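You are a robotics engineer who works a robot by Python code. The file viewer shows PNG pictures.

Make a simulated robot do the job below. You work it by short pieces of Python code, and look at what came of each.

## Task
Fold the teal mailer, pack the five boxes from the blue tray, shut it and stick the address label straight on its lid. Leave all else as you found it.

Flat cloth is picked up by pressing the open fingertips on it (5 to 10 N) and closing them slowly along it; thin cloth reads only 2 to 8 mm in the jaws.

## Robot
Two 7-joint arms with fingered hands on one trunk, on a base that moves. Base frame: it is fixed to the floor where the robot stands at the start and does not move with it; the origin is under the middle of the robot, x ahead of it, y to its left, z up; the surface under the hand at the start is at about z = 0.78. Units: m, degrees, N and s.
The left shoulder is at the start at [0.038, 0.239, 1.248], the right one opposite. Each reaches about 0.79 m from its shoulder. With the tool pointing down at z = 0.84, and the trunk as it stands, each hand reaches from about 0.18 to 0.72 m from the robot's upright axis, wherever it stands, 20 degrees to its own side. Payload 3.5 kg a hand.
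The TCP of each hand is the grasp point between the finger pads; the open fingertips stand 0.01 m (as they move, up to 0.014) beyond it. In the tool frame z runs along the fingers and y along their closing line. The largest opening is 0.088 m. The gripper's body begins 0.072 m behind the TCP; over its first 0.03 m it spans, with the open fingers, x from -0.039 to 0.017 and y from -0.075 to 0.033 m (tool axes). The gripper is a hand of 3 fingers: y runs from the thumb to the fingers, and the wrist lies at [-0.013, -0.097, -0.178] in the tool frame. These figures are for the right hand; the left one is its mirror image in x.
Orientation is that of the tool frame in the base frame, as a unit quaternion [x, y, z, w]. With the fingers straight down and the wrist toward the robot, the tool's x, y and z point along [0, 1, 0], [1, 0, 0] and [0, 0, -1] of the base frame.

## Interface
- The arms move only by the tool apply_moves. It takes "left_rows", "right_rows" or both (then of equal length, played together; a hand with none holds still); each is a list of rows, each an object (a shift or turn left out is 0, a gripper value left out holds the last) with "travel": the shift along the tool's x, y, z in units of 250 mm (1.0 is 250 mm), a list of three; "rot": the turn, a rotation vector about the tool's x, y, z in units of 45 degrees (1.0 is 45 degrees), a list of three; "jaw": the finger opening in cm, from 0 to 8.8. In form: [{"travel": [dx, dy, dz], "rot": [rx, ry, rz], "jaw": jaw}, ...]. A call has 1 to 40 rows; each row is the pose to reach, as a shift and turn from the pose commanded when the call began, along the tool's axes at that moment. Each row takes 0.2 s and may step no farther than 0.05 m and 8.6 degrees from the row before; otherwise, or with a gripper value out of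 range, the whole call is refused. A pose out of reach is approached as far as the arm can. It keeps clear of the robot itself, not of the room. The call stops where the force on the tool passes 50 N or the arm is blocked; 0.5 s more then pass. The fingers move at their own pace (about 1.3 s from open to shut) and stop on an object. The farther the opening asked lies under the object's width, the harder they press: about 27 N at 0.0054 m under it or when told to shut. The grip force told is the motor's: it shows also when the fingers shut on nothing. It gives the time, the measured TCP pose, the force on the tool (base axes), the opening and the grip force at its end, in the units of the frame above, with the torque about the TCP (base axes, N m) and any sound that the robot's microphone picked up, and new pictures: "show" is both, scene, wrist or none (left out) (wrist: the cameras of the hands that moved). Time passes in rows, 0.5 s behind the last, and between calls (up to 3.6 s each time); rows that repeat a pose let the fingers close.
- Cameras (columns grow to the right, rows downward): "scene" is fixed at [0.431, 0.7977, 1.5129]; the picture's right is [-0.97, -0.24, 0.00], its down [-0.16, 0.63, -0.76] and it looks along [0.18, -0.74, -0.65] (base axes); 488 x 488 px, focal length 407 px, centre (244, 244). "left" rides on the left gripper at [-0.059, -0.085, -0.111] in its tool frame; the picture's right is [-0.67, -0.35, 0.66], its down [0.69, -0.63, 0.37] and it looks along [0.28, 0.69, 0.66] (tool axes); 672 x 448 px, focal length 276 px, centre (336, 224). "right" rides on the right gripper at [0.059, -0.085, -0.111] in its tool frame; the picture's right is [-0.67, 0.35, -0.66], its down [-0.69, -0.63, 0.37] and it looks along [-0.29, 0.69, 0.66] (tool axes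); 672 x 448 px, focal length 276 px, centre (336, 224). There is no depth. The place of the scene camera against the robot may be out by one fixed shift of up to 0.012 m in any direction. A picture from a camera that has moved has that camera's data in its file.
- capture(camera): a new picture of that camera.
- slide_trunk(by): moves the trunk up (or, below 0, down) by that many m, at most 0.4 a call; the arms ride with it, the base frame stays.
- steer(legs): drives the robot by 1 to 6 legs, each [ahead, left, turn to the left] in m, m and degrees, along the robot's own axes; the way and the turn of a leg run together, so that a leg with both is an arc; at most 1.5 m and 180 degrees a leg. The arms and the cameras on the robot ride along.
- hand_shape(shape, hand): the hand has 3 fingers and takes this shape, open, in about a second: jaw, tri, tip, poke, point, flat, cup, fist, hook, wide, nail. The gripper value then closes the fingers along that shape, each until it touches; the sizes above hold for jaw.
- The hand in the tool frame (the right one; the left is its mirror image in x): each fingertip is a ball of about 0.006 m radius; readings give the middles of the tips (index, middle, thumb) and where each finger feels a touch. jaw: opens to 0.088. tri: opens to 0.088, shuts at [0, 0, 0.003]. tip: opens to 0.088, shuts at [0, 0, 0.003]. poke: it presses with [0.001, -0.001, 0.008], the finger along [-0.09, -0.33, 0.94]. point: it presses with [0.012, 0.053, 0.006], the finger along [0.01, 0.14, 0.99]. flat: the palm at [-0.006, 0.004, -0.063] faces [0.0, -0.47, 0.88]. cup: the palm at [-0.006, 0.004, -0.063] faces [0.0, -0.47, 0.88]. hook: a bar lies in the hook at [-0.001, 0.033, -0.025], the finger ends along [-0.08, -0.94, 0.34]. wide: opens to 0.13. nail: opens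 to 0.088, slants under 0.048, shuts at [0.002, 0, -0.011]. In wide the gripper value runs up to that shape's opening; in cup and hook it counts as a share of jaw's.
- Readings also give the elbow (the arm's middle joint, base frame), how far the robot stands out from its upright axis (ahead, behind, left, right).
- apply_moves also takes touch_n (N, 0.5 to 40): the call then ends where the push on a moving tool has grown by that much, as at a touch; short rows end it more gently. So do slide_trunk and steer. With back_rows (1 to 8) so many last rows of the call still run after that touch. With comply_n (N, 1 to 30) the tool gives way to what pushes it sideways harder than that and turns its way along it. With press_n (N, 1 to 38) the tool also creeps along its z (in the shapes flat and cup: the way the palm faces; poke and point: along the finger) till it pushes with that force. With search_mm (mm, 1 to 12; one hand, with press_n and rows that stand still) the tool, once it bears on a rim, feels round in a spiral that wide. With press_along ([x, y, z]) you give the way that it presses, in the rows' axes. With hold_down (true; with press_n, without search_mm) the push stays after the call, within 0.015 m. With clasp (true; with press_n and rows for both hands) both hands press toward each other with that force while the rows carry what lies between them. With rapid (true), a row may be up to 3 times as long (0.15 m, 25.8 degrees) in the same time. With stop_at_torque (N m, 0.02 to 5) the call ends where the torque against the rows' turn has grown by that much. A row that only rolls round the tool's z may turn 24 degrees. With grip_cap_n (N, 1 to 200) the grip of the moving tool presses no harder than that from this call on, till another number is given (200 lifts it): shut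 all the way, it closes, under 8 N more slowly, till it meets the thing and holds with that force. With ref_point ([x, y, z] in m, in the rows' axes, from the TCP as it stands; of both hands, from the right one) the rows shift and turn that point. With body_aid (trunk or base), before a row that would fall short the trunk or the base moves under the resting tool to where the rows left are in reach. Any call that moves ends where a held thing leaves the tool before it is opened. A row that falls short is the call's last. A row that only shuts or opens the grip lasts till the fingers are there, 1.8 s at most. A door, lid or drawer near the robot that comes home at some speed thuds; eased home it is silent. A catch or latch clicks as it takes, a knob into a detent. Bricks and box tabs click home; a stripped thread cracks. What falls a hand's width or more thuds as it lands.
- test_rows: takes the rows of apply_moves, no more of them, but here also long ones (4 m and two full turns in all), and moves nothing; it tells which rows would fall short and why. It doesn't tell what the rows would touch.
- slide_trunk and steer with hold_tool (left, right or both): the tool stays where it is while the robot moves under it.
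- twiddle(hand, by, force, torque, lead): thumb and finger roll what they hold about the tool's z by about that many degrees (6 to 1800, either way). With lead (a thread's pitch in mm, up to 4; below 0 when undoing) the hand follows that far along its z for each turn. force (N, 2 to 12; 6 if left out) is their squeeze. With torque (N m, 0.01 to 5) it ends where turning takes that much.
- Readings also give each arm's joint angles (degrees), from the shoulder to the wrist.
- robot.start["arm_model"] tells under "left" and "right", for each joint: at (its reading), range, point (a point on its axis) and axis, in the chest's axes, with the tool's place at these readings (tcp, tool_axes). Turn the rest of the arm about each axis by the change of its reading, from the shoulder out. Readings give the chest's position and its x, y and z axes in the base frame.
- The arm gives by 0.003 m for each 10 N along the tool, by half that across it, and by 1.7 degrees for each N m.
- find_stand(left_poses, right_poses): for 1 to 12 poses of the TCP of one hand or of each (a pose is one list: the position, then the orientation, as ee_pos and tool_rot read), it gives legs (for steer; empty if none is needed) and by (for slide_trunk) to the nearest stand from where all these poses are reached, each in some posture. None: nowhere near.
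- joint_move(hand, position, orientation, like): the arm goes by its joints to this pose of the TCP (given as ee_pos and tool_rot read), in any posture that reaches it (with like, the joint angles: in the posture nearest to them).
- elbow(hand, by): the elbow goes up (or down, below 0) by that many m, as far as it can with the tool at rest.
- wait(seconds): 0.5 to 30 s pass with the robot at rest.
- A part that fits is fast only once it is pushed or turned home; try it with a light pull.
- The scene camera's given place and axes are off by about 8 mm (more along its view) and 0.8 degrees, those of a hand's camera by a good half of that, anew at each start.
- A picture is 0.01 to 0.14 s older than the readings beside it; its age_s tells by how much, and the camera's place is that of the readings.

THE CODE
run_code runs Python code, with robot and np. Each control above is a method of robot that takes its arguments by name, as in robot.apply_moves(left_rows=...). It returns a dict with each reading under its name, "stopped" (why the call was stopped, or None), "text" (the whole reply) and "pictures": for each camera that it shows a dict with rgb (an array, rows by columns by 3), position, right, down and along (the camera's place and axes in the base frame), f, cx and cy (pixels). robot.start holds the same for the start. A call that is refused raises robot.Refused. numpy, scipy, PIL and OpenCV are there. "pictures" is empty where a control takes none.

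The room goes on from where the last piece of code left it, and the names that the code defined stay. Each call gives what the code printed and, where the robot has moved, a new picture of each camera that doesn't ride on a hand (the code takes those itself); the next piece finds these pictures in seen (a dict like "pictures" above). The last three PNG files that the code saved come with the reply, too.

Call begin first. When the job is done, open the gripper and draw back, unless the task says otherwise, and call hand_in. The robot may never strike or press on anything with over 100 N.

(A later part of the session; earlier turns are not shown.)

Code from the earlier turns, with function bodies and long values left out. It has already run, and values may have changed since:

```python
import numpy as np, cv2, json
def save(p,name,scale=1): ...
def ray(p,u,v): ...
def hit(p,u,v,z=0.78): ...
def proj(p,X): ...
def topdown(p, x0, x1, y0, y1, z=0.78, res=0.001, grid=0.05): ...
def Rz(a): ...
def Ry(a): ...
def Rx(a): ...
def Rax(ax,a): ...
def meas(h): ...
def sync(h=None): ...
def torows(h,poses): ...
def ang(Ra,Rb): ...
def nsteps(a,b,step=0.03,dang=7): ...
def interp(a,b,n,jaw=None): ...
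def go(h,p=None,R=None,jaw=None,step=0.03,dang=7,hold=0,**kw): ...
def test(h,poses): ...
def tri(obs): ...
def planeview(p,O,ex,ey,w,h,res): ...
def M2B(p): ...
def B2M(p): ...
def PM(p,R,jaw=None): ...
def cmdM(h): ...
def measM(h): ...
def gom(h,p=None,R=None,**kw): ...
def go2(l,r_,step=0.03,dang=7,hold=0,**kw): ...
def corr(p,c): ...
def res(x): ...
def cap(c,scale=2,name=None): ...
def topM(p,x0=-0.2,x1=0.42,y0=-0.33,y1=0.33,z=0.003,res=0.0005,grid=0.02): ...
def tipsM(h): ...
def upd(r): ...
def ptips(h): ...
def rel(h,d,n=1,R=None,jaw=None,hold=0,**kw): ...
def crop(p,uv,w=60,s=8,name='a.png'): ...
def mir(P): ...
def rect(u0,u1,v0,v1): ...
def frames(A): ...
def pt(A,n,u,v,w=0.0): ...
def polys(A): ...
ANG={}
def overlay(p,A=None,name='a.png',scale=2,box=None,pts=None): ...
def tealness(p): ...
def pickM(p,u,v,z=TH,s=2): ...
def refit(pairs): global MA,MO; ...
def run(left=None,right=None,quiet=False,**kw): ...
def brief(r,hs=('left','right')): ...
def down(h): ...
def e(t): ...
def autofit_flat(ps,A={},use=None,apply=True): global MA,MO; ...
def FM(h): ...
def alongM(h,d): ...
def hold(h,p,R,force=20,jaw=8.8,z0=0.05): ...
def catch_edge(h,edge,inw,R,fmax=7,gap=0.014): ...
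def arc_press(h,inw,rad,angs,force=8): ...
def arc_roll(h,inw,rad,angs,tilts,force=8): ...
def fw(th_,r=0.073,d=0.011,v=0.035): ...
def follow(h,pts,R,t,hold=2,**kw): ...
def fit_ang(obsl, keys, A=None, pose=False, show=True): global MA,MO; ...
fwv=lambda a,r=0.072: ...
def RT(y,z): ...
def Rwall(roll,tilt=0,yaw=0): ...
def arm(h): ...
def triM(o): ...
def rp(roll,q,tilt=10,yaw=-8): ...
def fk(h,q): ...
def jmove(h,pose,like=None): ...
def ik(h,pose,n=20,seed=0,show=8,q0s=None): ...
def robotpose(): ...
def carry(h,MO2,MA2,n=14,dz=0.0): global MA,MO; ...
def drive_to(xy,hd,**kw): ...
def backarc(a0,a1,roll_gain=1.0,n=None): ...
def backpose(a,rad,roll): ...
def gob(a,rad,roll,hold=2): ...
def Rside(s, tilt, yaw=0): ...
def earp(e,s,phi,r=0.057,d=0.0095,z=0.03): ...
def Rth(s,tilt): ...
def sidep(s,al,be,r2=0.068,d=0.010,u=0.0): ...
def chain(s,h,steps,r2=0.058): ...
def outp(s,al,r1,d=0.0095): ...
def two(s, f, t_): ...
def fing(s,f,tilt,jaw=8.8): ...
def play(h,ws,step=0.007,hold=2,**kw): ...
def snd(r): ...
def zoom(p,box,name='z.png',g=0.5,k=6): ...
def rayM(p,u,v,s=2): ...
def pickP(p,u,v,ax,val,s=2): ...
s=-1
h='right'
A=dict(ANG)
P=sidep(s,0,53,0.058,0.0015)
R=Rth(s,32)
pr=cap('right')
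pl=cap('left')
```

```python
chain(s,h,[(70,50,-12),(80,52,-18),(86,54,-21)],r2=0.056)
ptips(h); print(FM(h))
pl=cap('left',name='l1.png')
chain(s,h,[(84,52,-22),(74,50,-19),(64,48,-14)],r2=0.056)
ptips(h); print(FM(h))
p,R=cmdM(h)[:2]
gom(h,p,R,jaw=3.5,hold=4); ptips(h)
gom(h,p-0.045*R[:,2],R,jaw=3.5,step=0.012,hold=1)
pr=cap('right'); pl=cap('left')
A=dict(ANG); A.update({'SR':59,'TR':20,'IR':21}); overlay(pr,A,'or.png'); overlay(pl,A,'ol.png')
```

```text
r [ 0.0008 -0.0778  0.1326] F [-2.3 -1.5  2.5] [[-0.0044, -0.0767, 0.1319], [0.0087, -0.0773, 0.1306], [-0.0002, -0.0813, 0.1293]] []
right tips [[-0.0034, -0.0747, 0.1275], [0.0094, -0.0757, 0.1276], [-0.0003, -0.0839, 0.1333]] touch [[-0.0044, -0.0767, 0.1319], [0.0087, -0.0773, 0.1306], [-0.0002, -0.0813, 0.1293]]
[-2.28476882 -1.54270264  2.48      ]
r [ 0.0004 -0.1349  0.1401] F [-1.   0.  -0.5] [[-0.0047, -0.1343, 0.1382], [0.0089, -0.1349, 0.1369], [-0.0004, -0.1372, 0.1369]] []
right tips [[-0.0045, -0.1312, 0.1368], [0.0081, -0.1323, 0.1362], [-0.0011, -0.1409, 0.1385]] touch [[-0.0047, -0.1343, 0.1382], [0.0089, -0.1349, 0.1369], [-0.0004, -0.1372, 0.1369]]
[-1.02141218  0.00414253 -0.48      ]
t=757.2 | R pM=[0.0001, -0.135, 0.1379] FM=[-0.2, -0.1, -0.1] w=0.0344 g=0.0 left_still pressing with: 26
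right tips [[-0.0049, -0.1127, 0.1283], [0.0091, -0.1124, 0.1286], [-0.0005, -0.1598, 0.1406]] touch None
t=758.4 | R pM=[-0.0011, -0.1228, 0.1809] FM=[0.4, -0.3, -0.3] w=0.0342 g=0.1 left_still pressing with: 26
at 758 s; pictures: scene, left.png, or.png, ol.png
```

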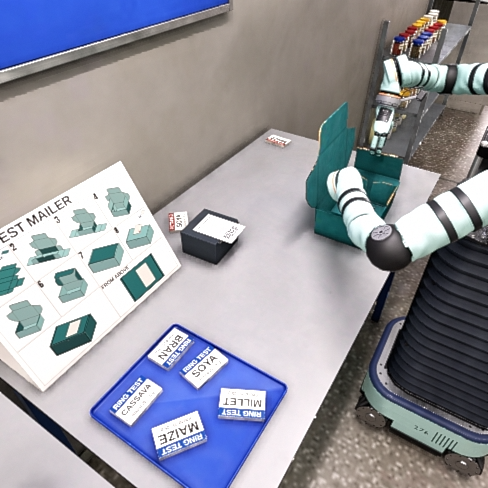

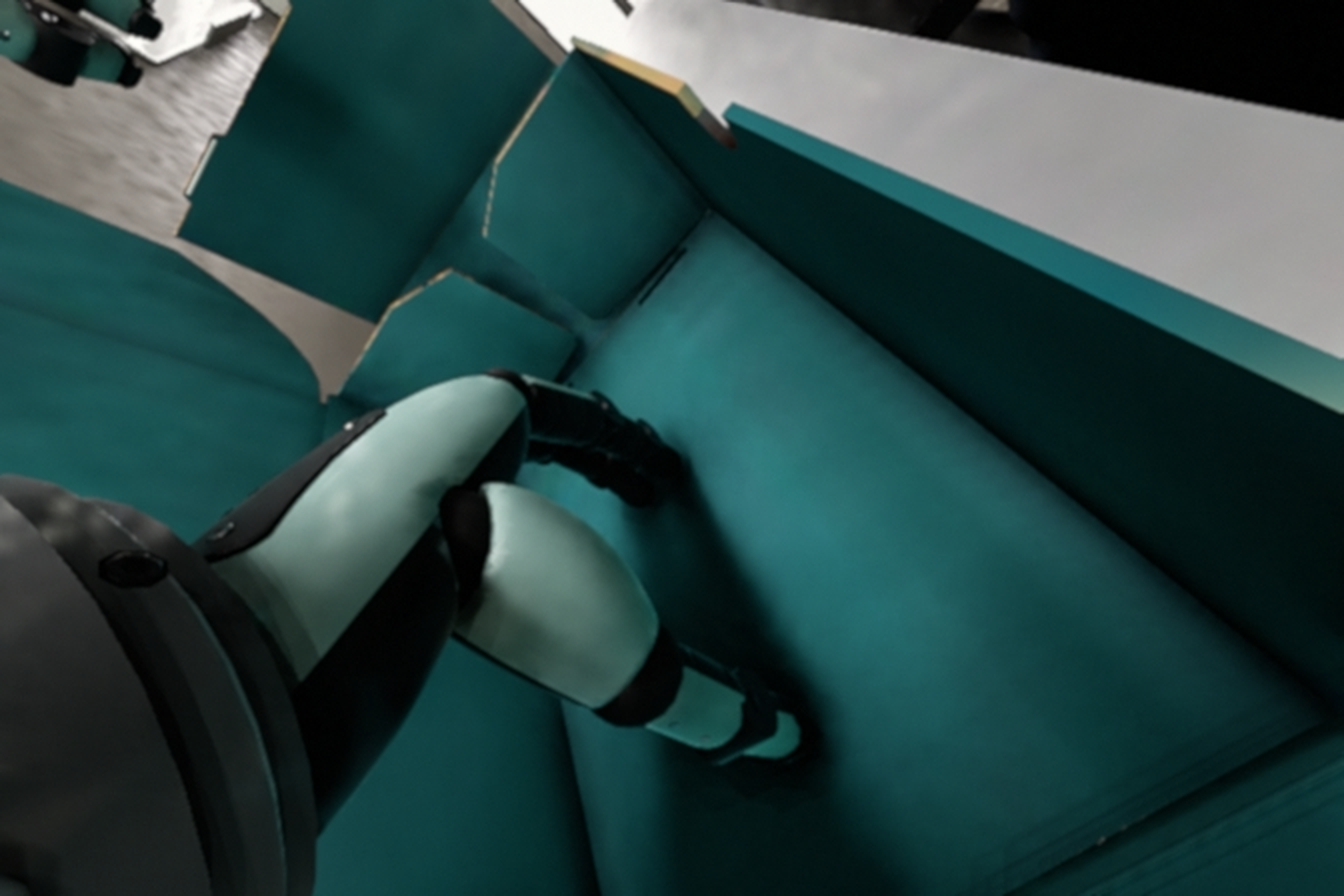

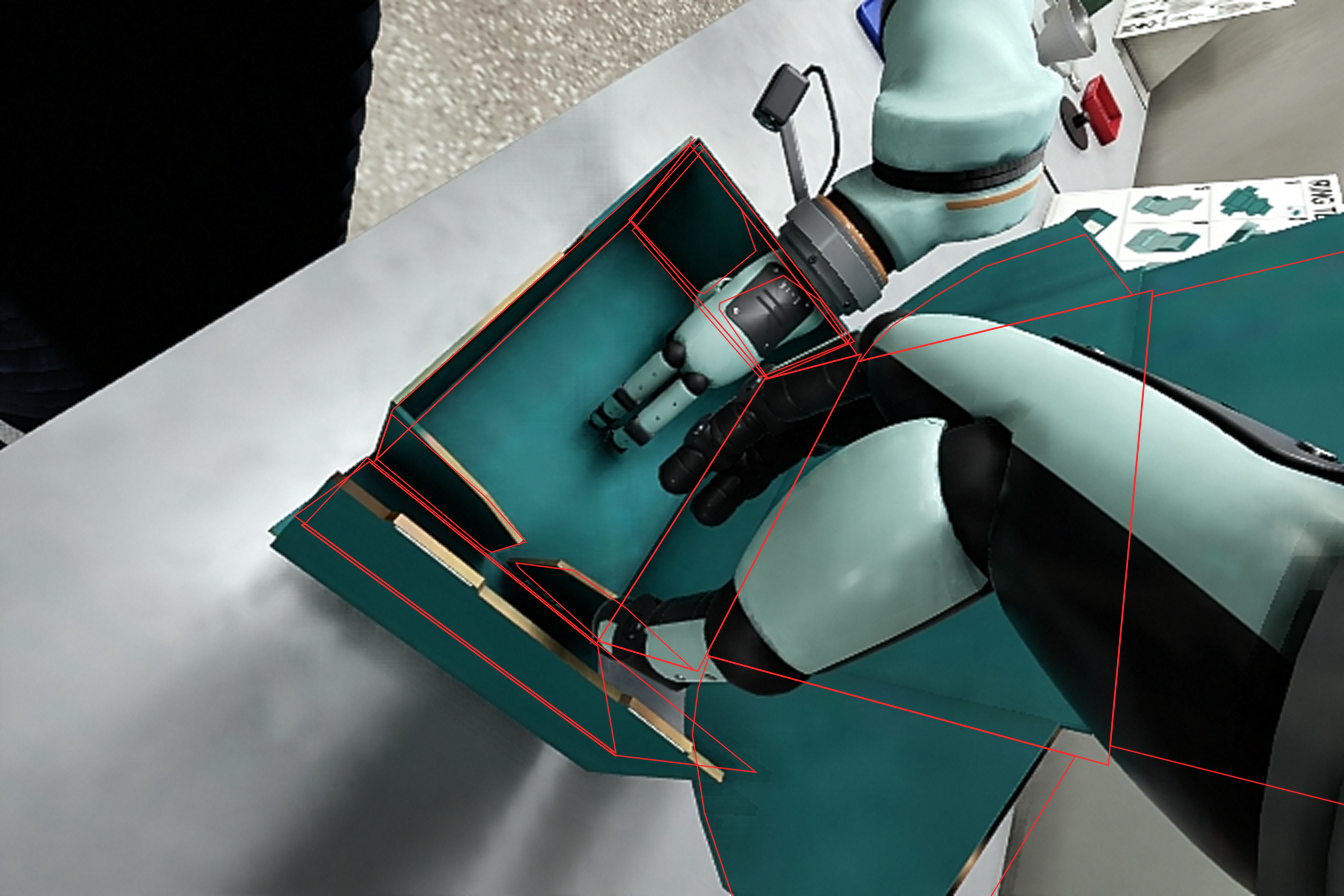

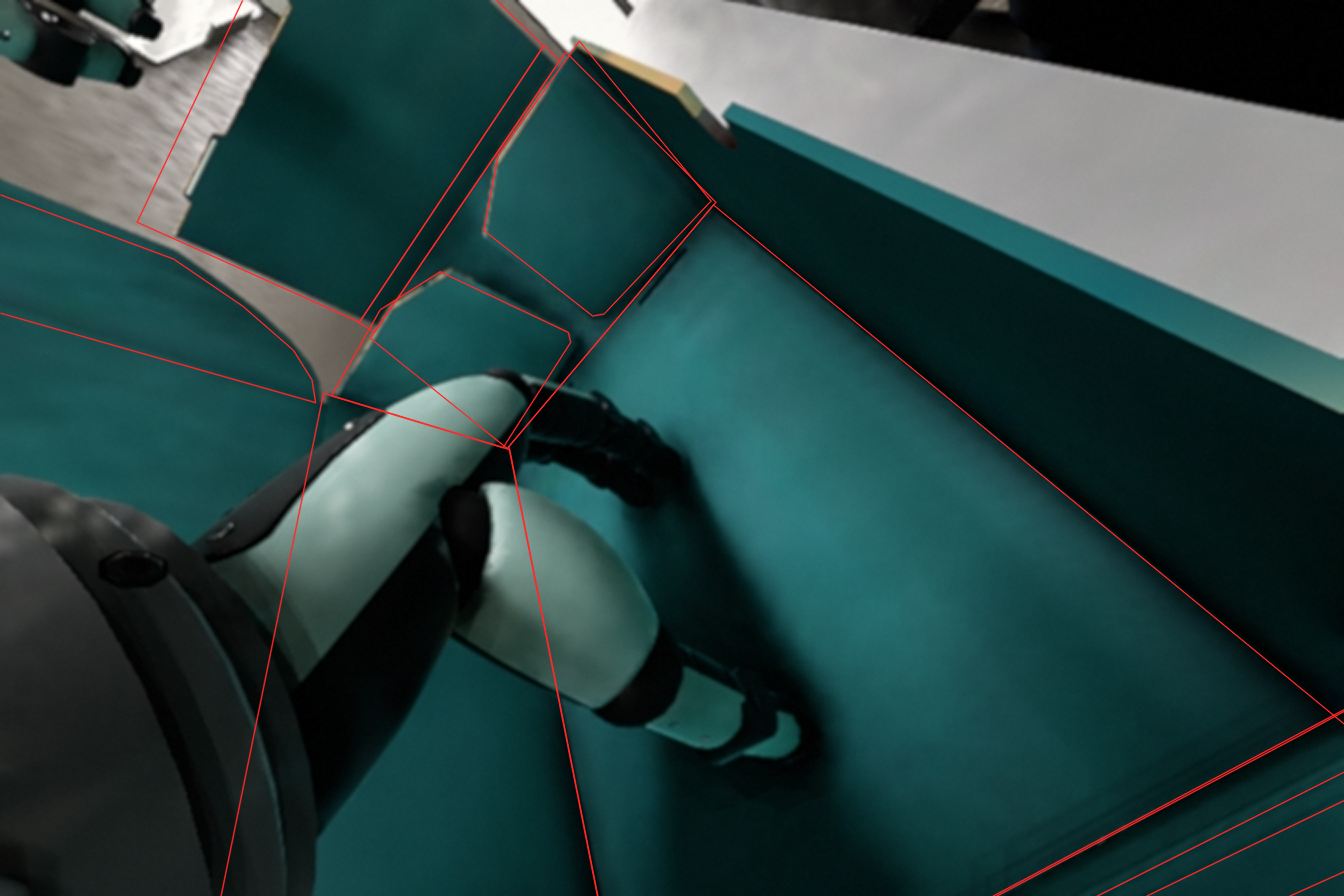

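```python
W0=fing(s,sidep(s,54,30,0.06,0.012),32,6.7); print(W0)
WA=[fing(s,sidep(s,al,g-al,0.057,0.0105),t,6.7) for al,g,t in [(57,105,32),(60,120,34),(63,135,37),(66,150,41)]]
WB=[two(s,sidep(s,al,g-al,0.055,0.0105),outp(s,al,0.064)) for al,g in [(68,163),(75,166),(82,168),(89,171)]]
WC=[two(s,sidep(s,90,g-90,r2,0.0105),outp(s,90,r1,0.009)) for g,r2,r1 in [(185,.054,.062),(200,.052,.058),(215,.05,.053),(230,.047,.05),(243,.045,.048),(254,.043,.046),(263,.042,.044)]]
for w in WA+WB+WC: print(np.round(w[0],4), np.round(w[1][:,2],2), w[2:])
```

```text
(array([-0.002     , -0.22226756,  0.11717957]), array([[-1.00000000e+00,  1.88304504e-16,  1.17665714e-16],
       [ 2.22044605e-16,  8.48048096e-01,  5.29919264e-01],
       [ 0.00000000e+00,  5.29919264e-01, -8.48048096e-01]]), 6.7, 32)
[-0.002  -0.1944  0.1194] [ 0.    0.53 -0.85] (6.7, 32)
[-0.002  -0.174   0.1174] [ 0.    0.56 -0.83] (6.7, 34)
[-0.002  -0.1545  0.1107] [ 0.   0.6 -0.8] (6.7, 37)
[-0.002  -0.1366  0.0999] [ 0.    0.66 -0.75] (6.7, 41)
[-0.002  -0.1245  0.0872] [ 0.    0.7  -0.71] (np.float64(6.473053853503477), np.float64(44.79929156847556))
[-0.002  -0.1151  0.0893] [ 0.    0.65 -0.76] (np.float64(6.575294666798957), np.float64(40.76304101299709))
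[-0.002  -0.1057  0.0906] [ 0.    0.61 -0.79] (np.float64(6.693990891180765), np.float64(37.43689984119317))
[-0.002  -0.0959  0.0904] [ 0.    0.55 -0.84] (np.float64(6.78144672435534), np.float64(33.35403786022777))
[-0.002  -0.0927  0.0827] [ 0.    0.42 -0.91] (np.float64(6.4201174031742), np.float64(24.68228945337029))
[-0.002  -0.0933  0.0736] [ 0.    0.3  -0.95] (np.float64(5.890037454308696), np.float64(17.553724282734827))
[-0.002  -0.0956  0.0646] [ 0.    0.21 -0.98] (np.float64(5.204707854200717), np.float64(12.063344325646355))
[-0.002  -0.0996  0.0581] [ 0.    0.12 -0.99] (np.float64(4.266760404547357), np.float64(6.628480808896995))
[-0.002  -0.1035  0.0537] [ 0.    0.03 -1.  ] (np.float64(3.40998659685606), np.float64(1.7681860784489956))
[-0.002  -0.1073  0.0508] [-0.   -0.01 -1.  ] (np.float64(2.6374710607218477), np.float64(-0.5916544537929019))
[-0.002  -0.1104  0.0485] [-0.   -0.03 -1.  ] (np.float64(2.0040328491131176), np.float64(-1.6980857620231455))
at 758 s; pictures: none, as the robot has not moved
```

```python
gom(h,[0,s*0.13,0.215],Rth(s,0),jaw=3.5,quiet=True)
gom(h,[0,s*0.22,0.20],Rth(s,25),jaw=6.7,quiet=True)
gom(h,W0[0]+np.array([0,s*0.02,0.04]),W0[1],jaw=6.7,quiet=True)
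gom(h,W0[0],W0[1],jaw=6.7,step=0.012,hold=1); ptips(h)
play(h,WA)
pr=cap('right'); pl=cap('left')
```

```text
t=764.3 | R pM=[-0.002, -0.2214, 0.1184] FM=[0.2, 0.6, -0.2] w=0.0682 g=0.1 left_still pressing with: 26
right tips [[-0.0077, -0.1857, 0.1356], [0.0074, -0.1863, 0.1364], [-0.0023, -0.2542, 0.0938]] touch None
r f [-0.0004 -0.1041  0.1233] th [-0.0022 -0.1643  0.0706] w 0.0684 g 0.1 F [-0.3 -0.1  0.8] [None, [0.0046, -0.0983, 0.1195], None] []
at 768 s; pictures: scene, right.png, left.png
```

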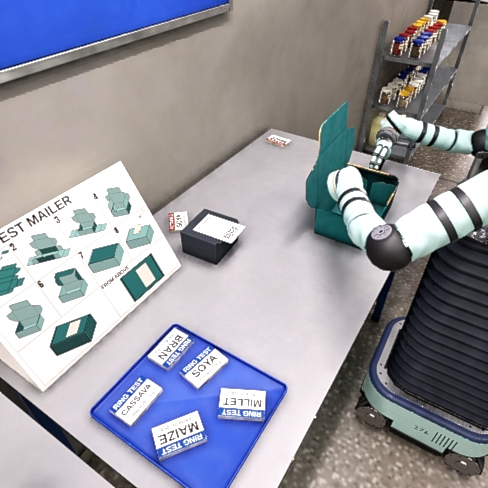

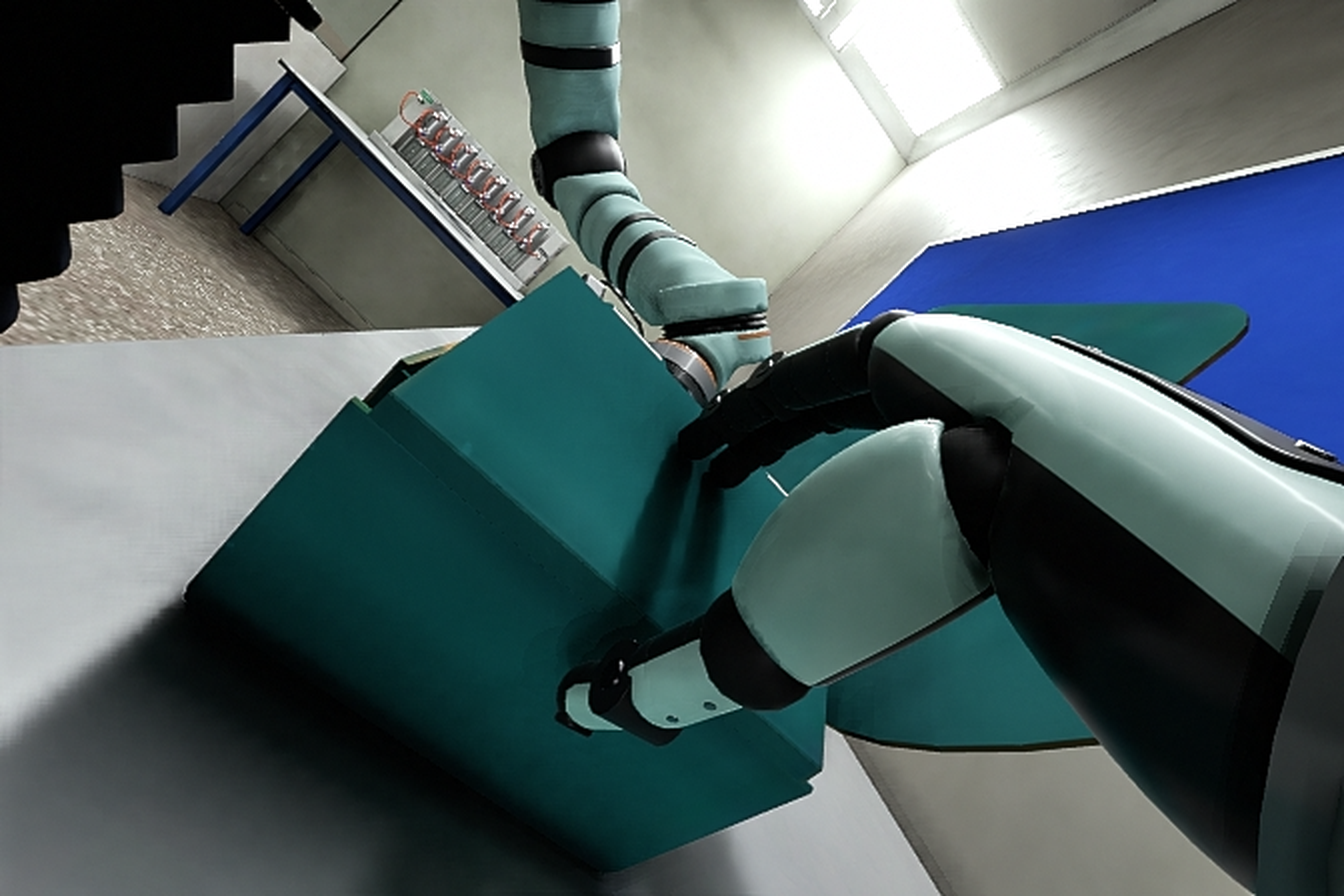

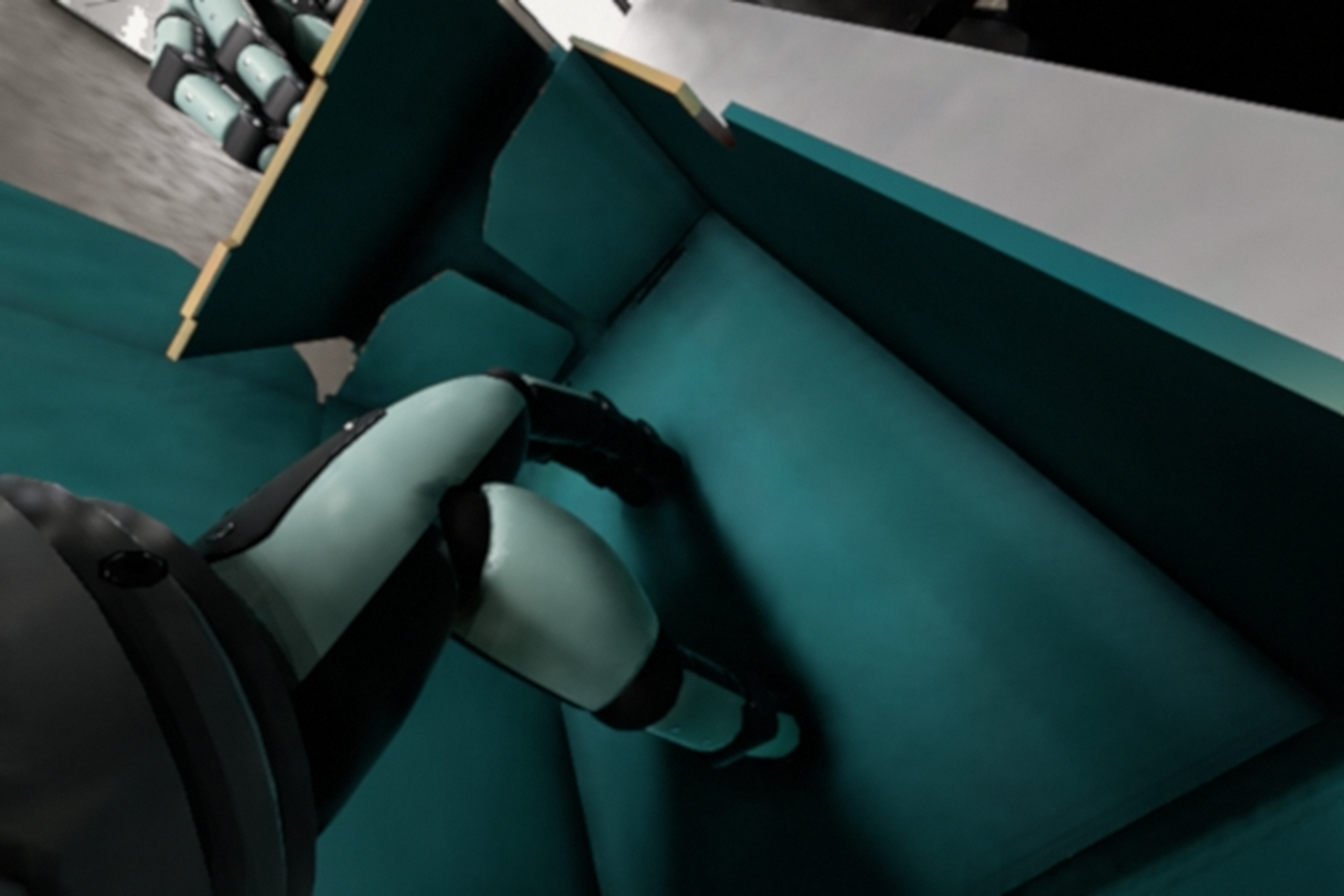

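```python
WB=[(w[0],w[1],6.7,w[3]) for w in WB]
play(h,WB)
pr=cap('right'); pl=cap('left')
```

```text
r f [-0.0015 -0.063   0.1084] th [-0.0032 -0.1252  0.0684] w 0.0667 g 5.3 F [ 0.1 -0.4  0.3] [[-0.0079, -0.0626, 0.1035], None, [-0.0033, -0.1199, 0.0678]] []
at 770 s; pictures: scene, right.png, left.png
```

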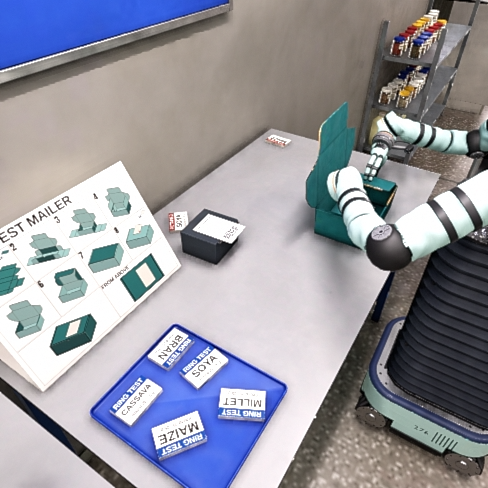

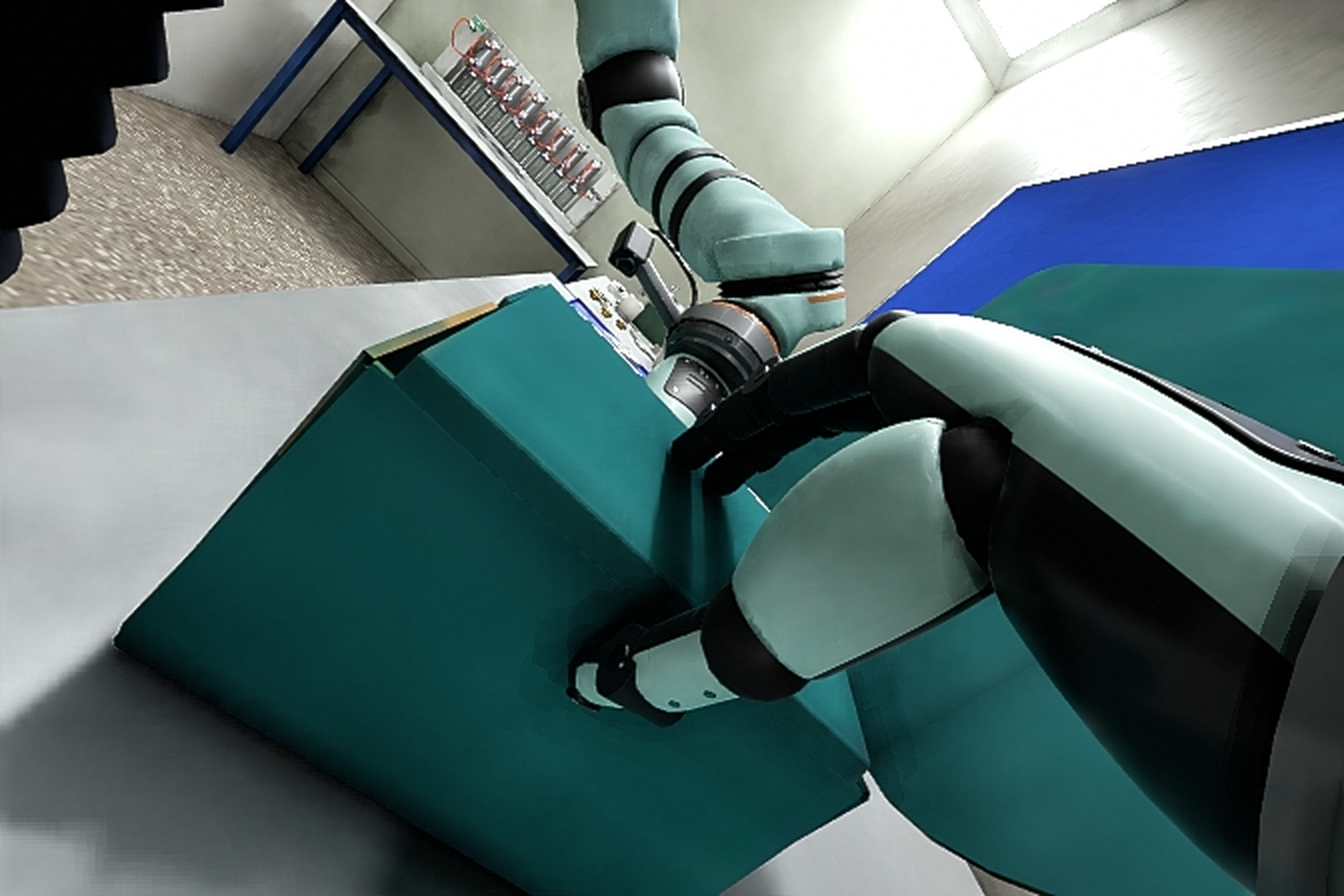

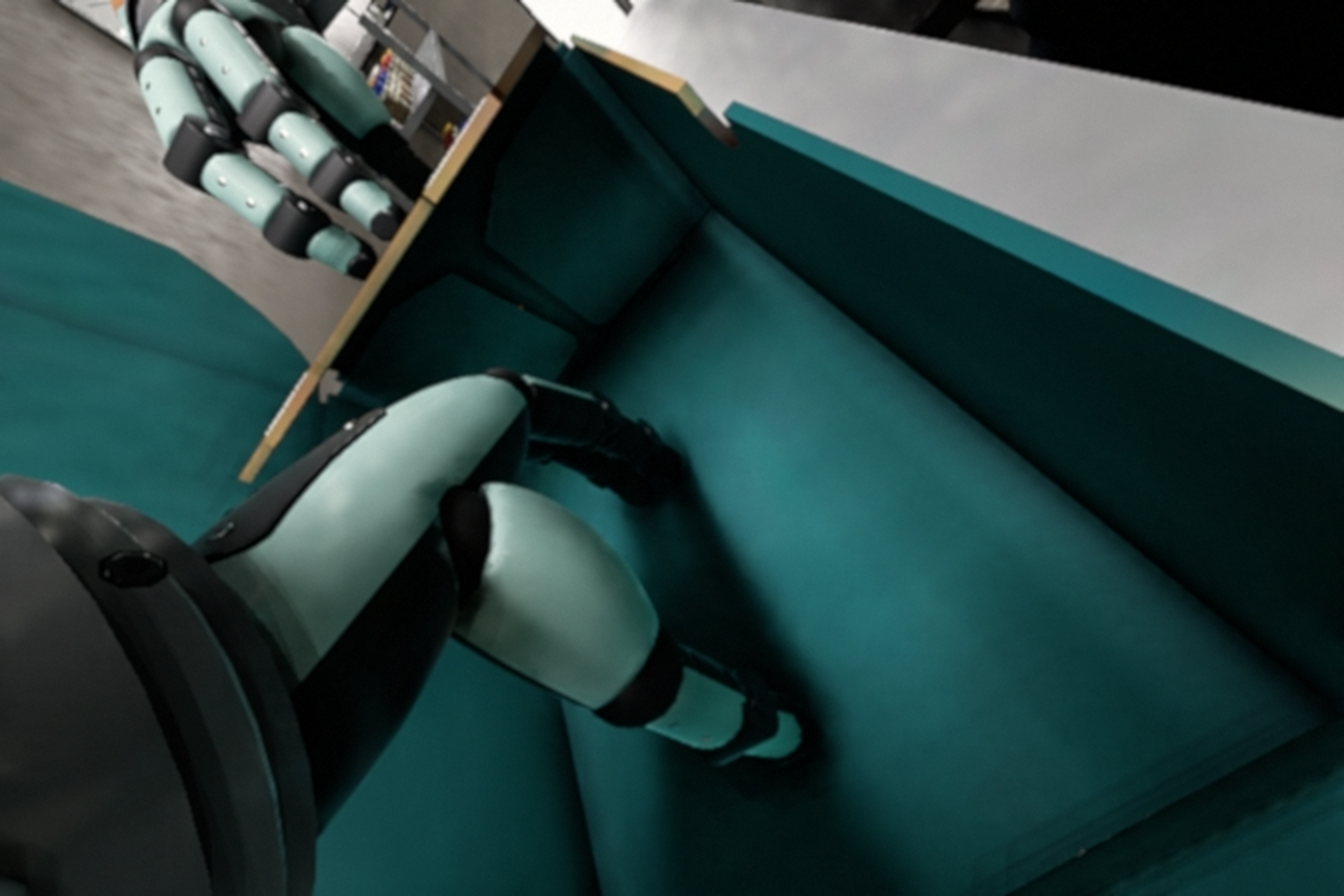

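```python
WC2=[(w[0]+np.array([0,s*0.002,0]),w[1],float(w[2]),w[3]) for w in WC]
play(h,WC2[:3])
pl=cap('left',name='l1.png')
play(h,WC2[3:])
pr=cap('right'); pl=cap('left')
```

```text
r f [-0.0004 -0.0708  0.0691] th [-0.0024 -0.1246  0.0572] w 0.0424 g 0.9 F [-0.1 -0.3  2.1] [[-0.0078, -0.0741, 0.0639], [0.009, -0.0714, 0.0645], [-0.0029, -0.1178, 0.0572]] []
r f [-0.0006 -0.0903  0.0456] th [-0.0026 -0.1253  0.048 ] w 0.0281 g 4.9 F [-0.3  3.9  0.2] [[-0.0082, -0.0942, 0.0432], [0.0068, -0.0948, 0.0438], None] []
at 774 s; pictures: scene, l1.png, right.png, left.png
```

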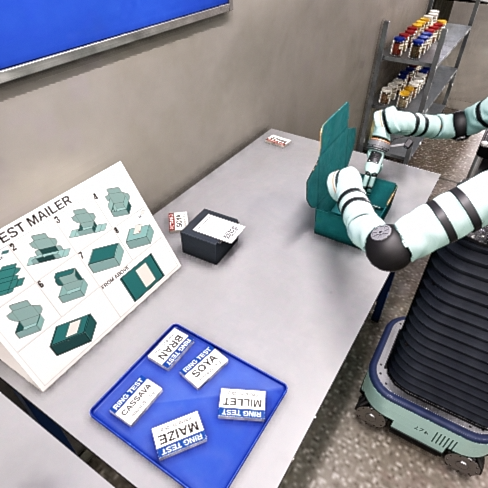

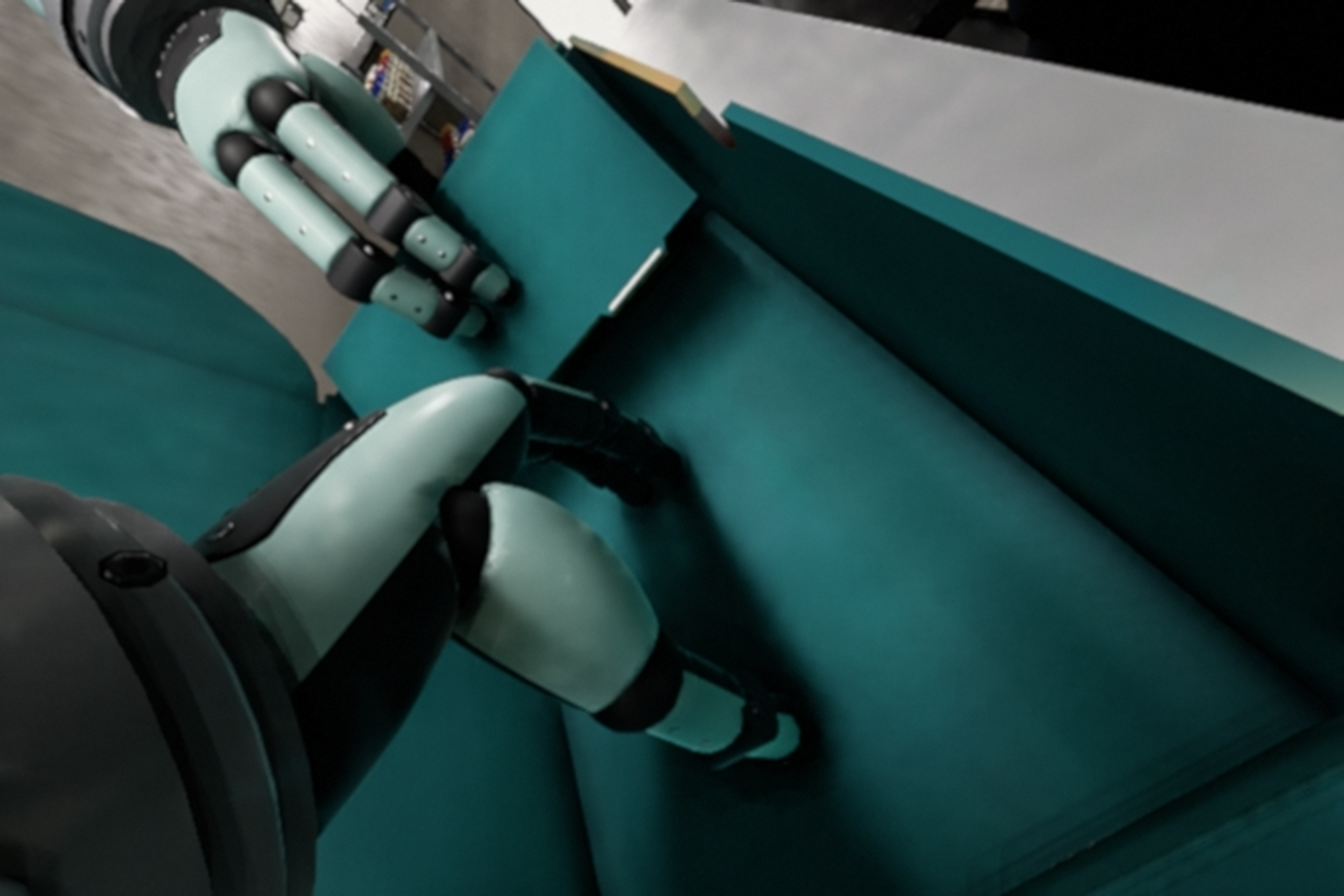

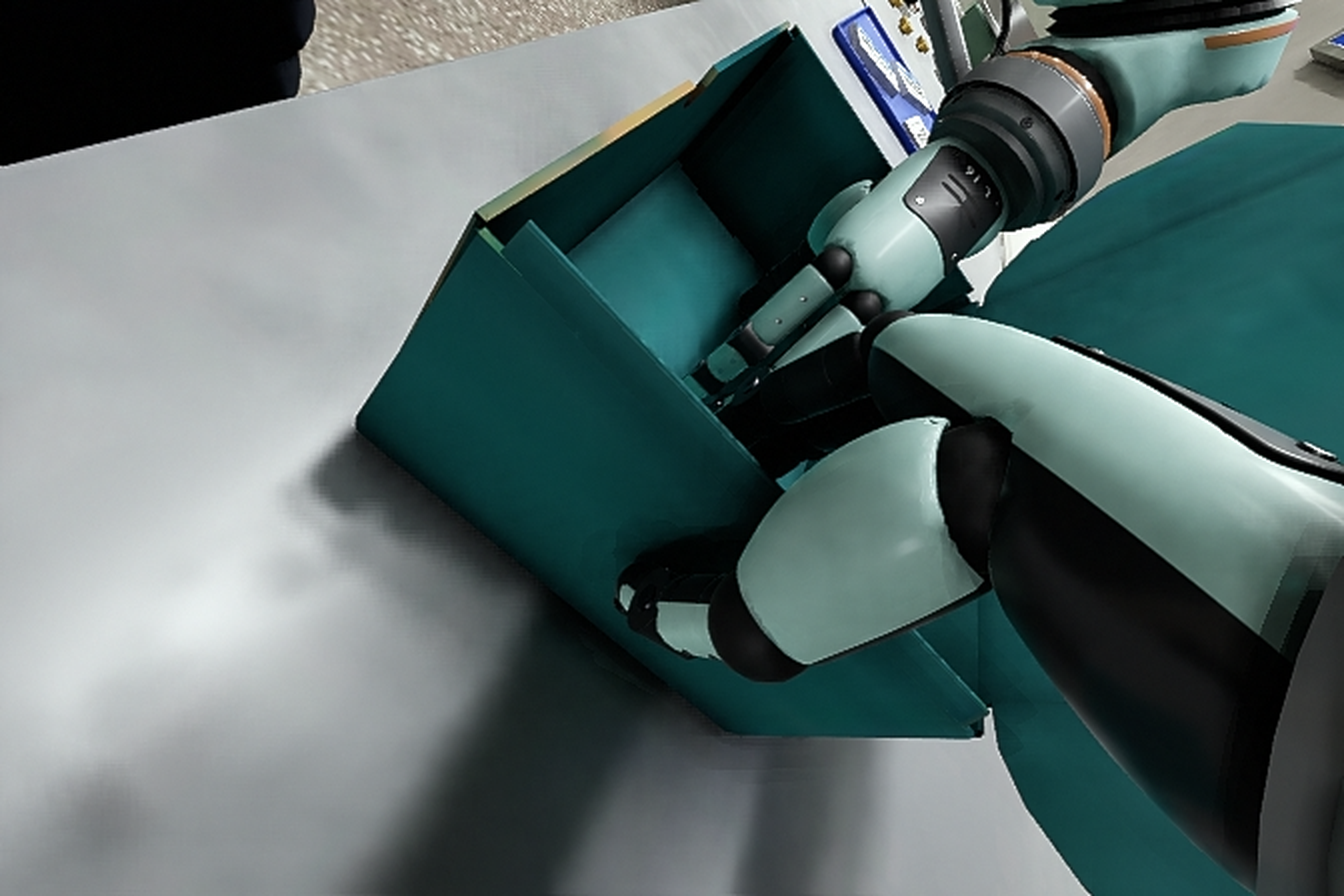

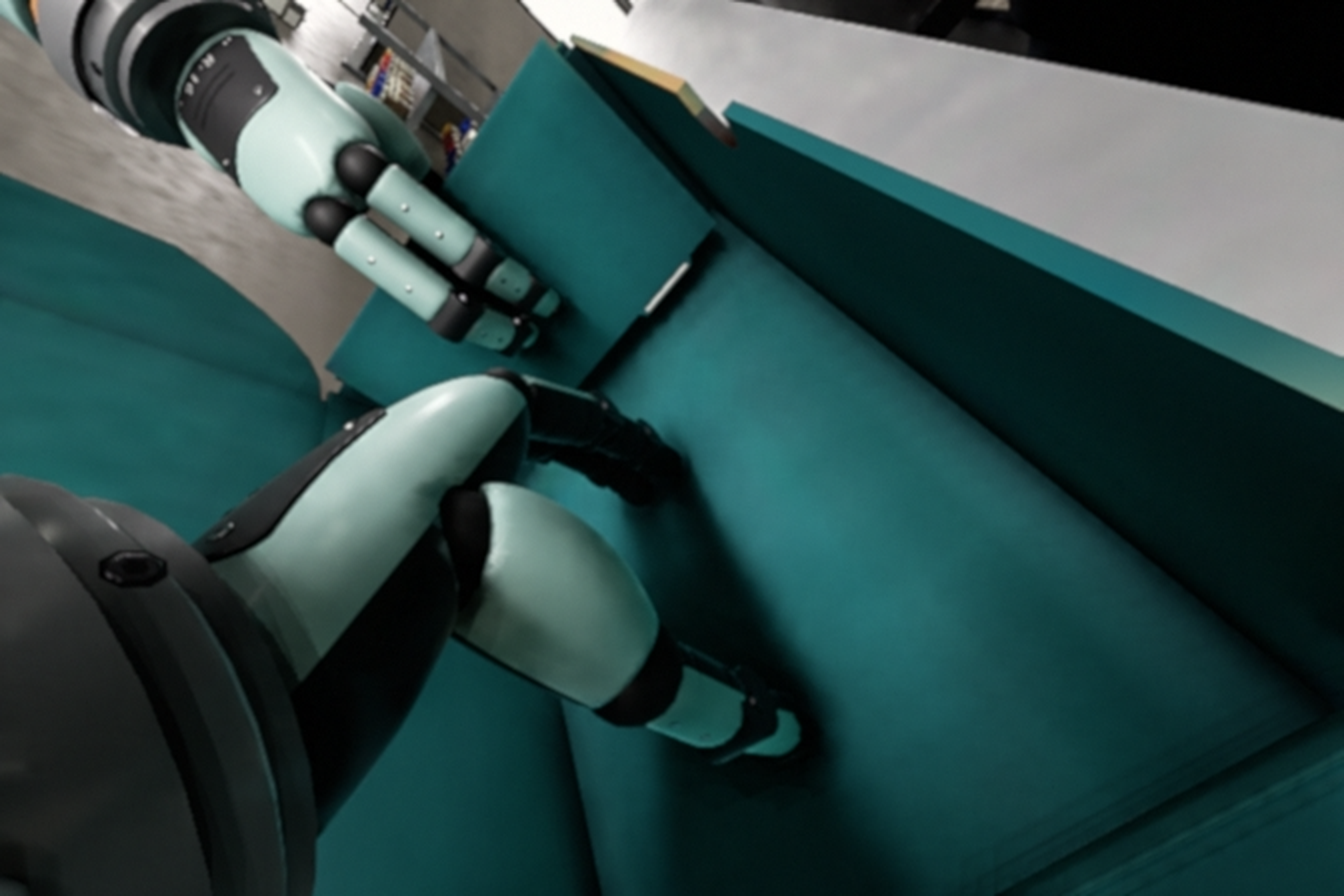

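```python
Rr=Rth(s,0)
r=gom(h,[-0.001,s*0.114,0.047],Rr,jaw=1.5,hold=4,grip_cap_n=20); ptips(h)
r=gom(h,[-0.001,s*0.1155,0.047],Rr,jaw=1.0,hold=4); ptips(h)
r=gom(h,[-0.001,s*0.116,0.047],Rr,jaw=0.6,hold=4); ptips(h)
pr=cap('right'); pl=cap('left'); zoom(pl,(260,80,420,230))
```

```text
t=775.4 STOP: stopped in row 3 (right hand): the held thing left the tool; the commanded pose is now the measured one | R pM=[-0.0012, -0.1115, 0.0464] FM=[0.1, 6.3, -0.5] w=0.0243 g=9.6 left_still pressing with: 26
right tips [[-0.006, -0.0938, 0.0433], [0.0077, -0.0924, 0.0436], [-0.0021, -0.123, 0.0457]] touch [[-0.0059, -0.0957, 0.0426], [0.0078, -0.0964, 0.0412], [-0.0019, -0.1183, 0.0455]]
t=777.0 | R pM=[-0.001, -0.1148, 0.0453] FM=[0.2, 6.1, 0.4] w=0.0167 g=20.2 left_still pressing with: 26
right tips [[-0.0072, -0.0984, 0.0415], [0.0077, -0.0986, 0.0427], [-0.0018, -0.1215, 0.0451]] touch [[-0.0072, -0.1031, 0.0414], [0.008, -0.1022, 0.0417], [-0.0026, -0.1174, 0.0457]]
t=778.5 | R pM=[-0.001, -0.1153, 0.0453] FM=[0.3, 7.0, -0.1] w=0.0165 g=19.8 left_still pressing with: 26
right tips [[-0.0067, -0.0998, 0.0411], [0.009, -0.0996, 0.0418], [-0.0019, -0.1208, 0.0452]] touch [[-0.0066, -0.1038, 0.041], [0.0088, -0.1033, 0.0424], [-0.0021, -0.1178, 0.0446]]
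at 779 s; pictures: scene, right.png, left.png, z.png
```

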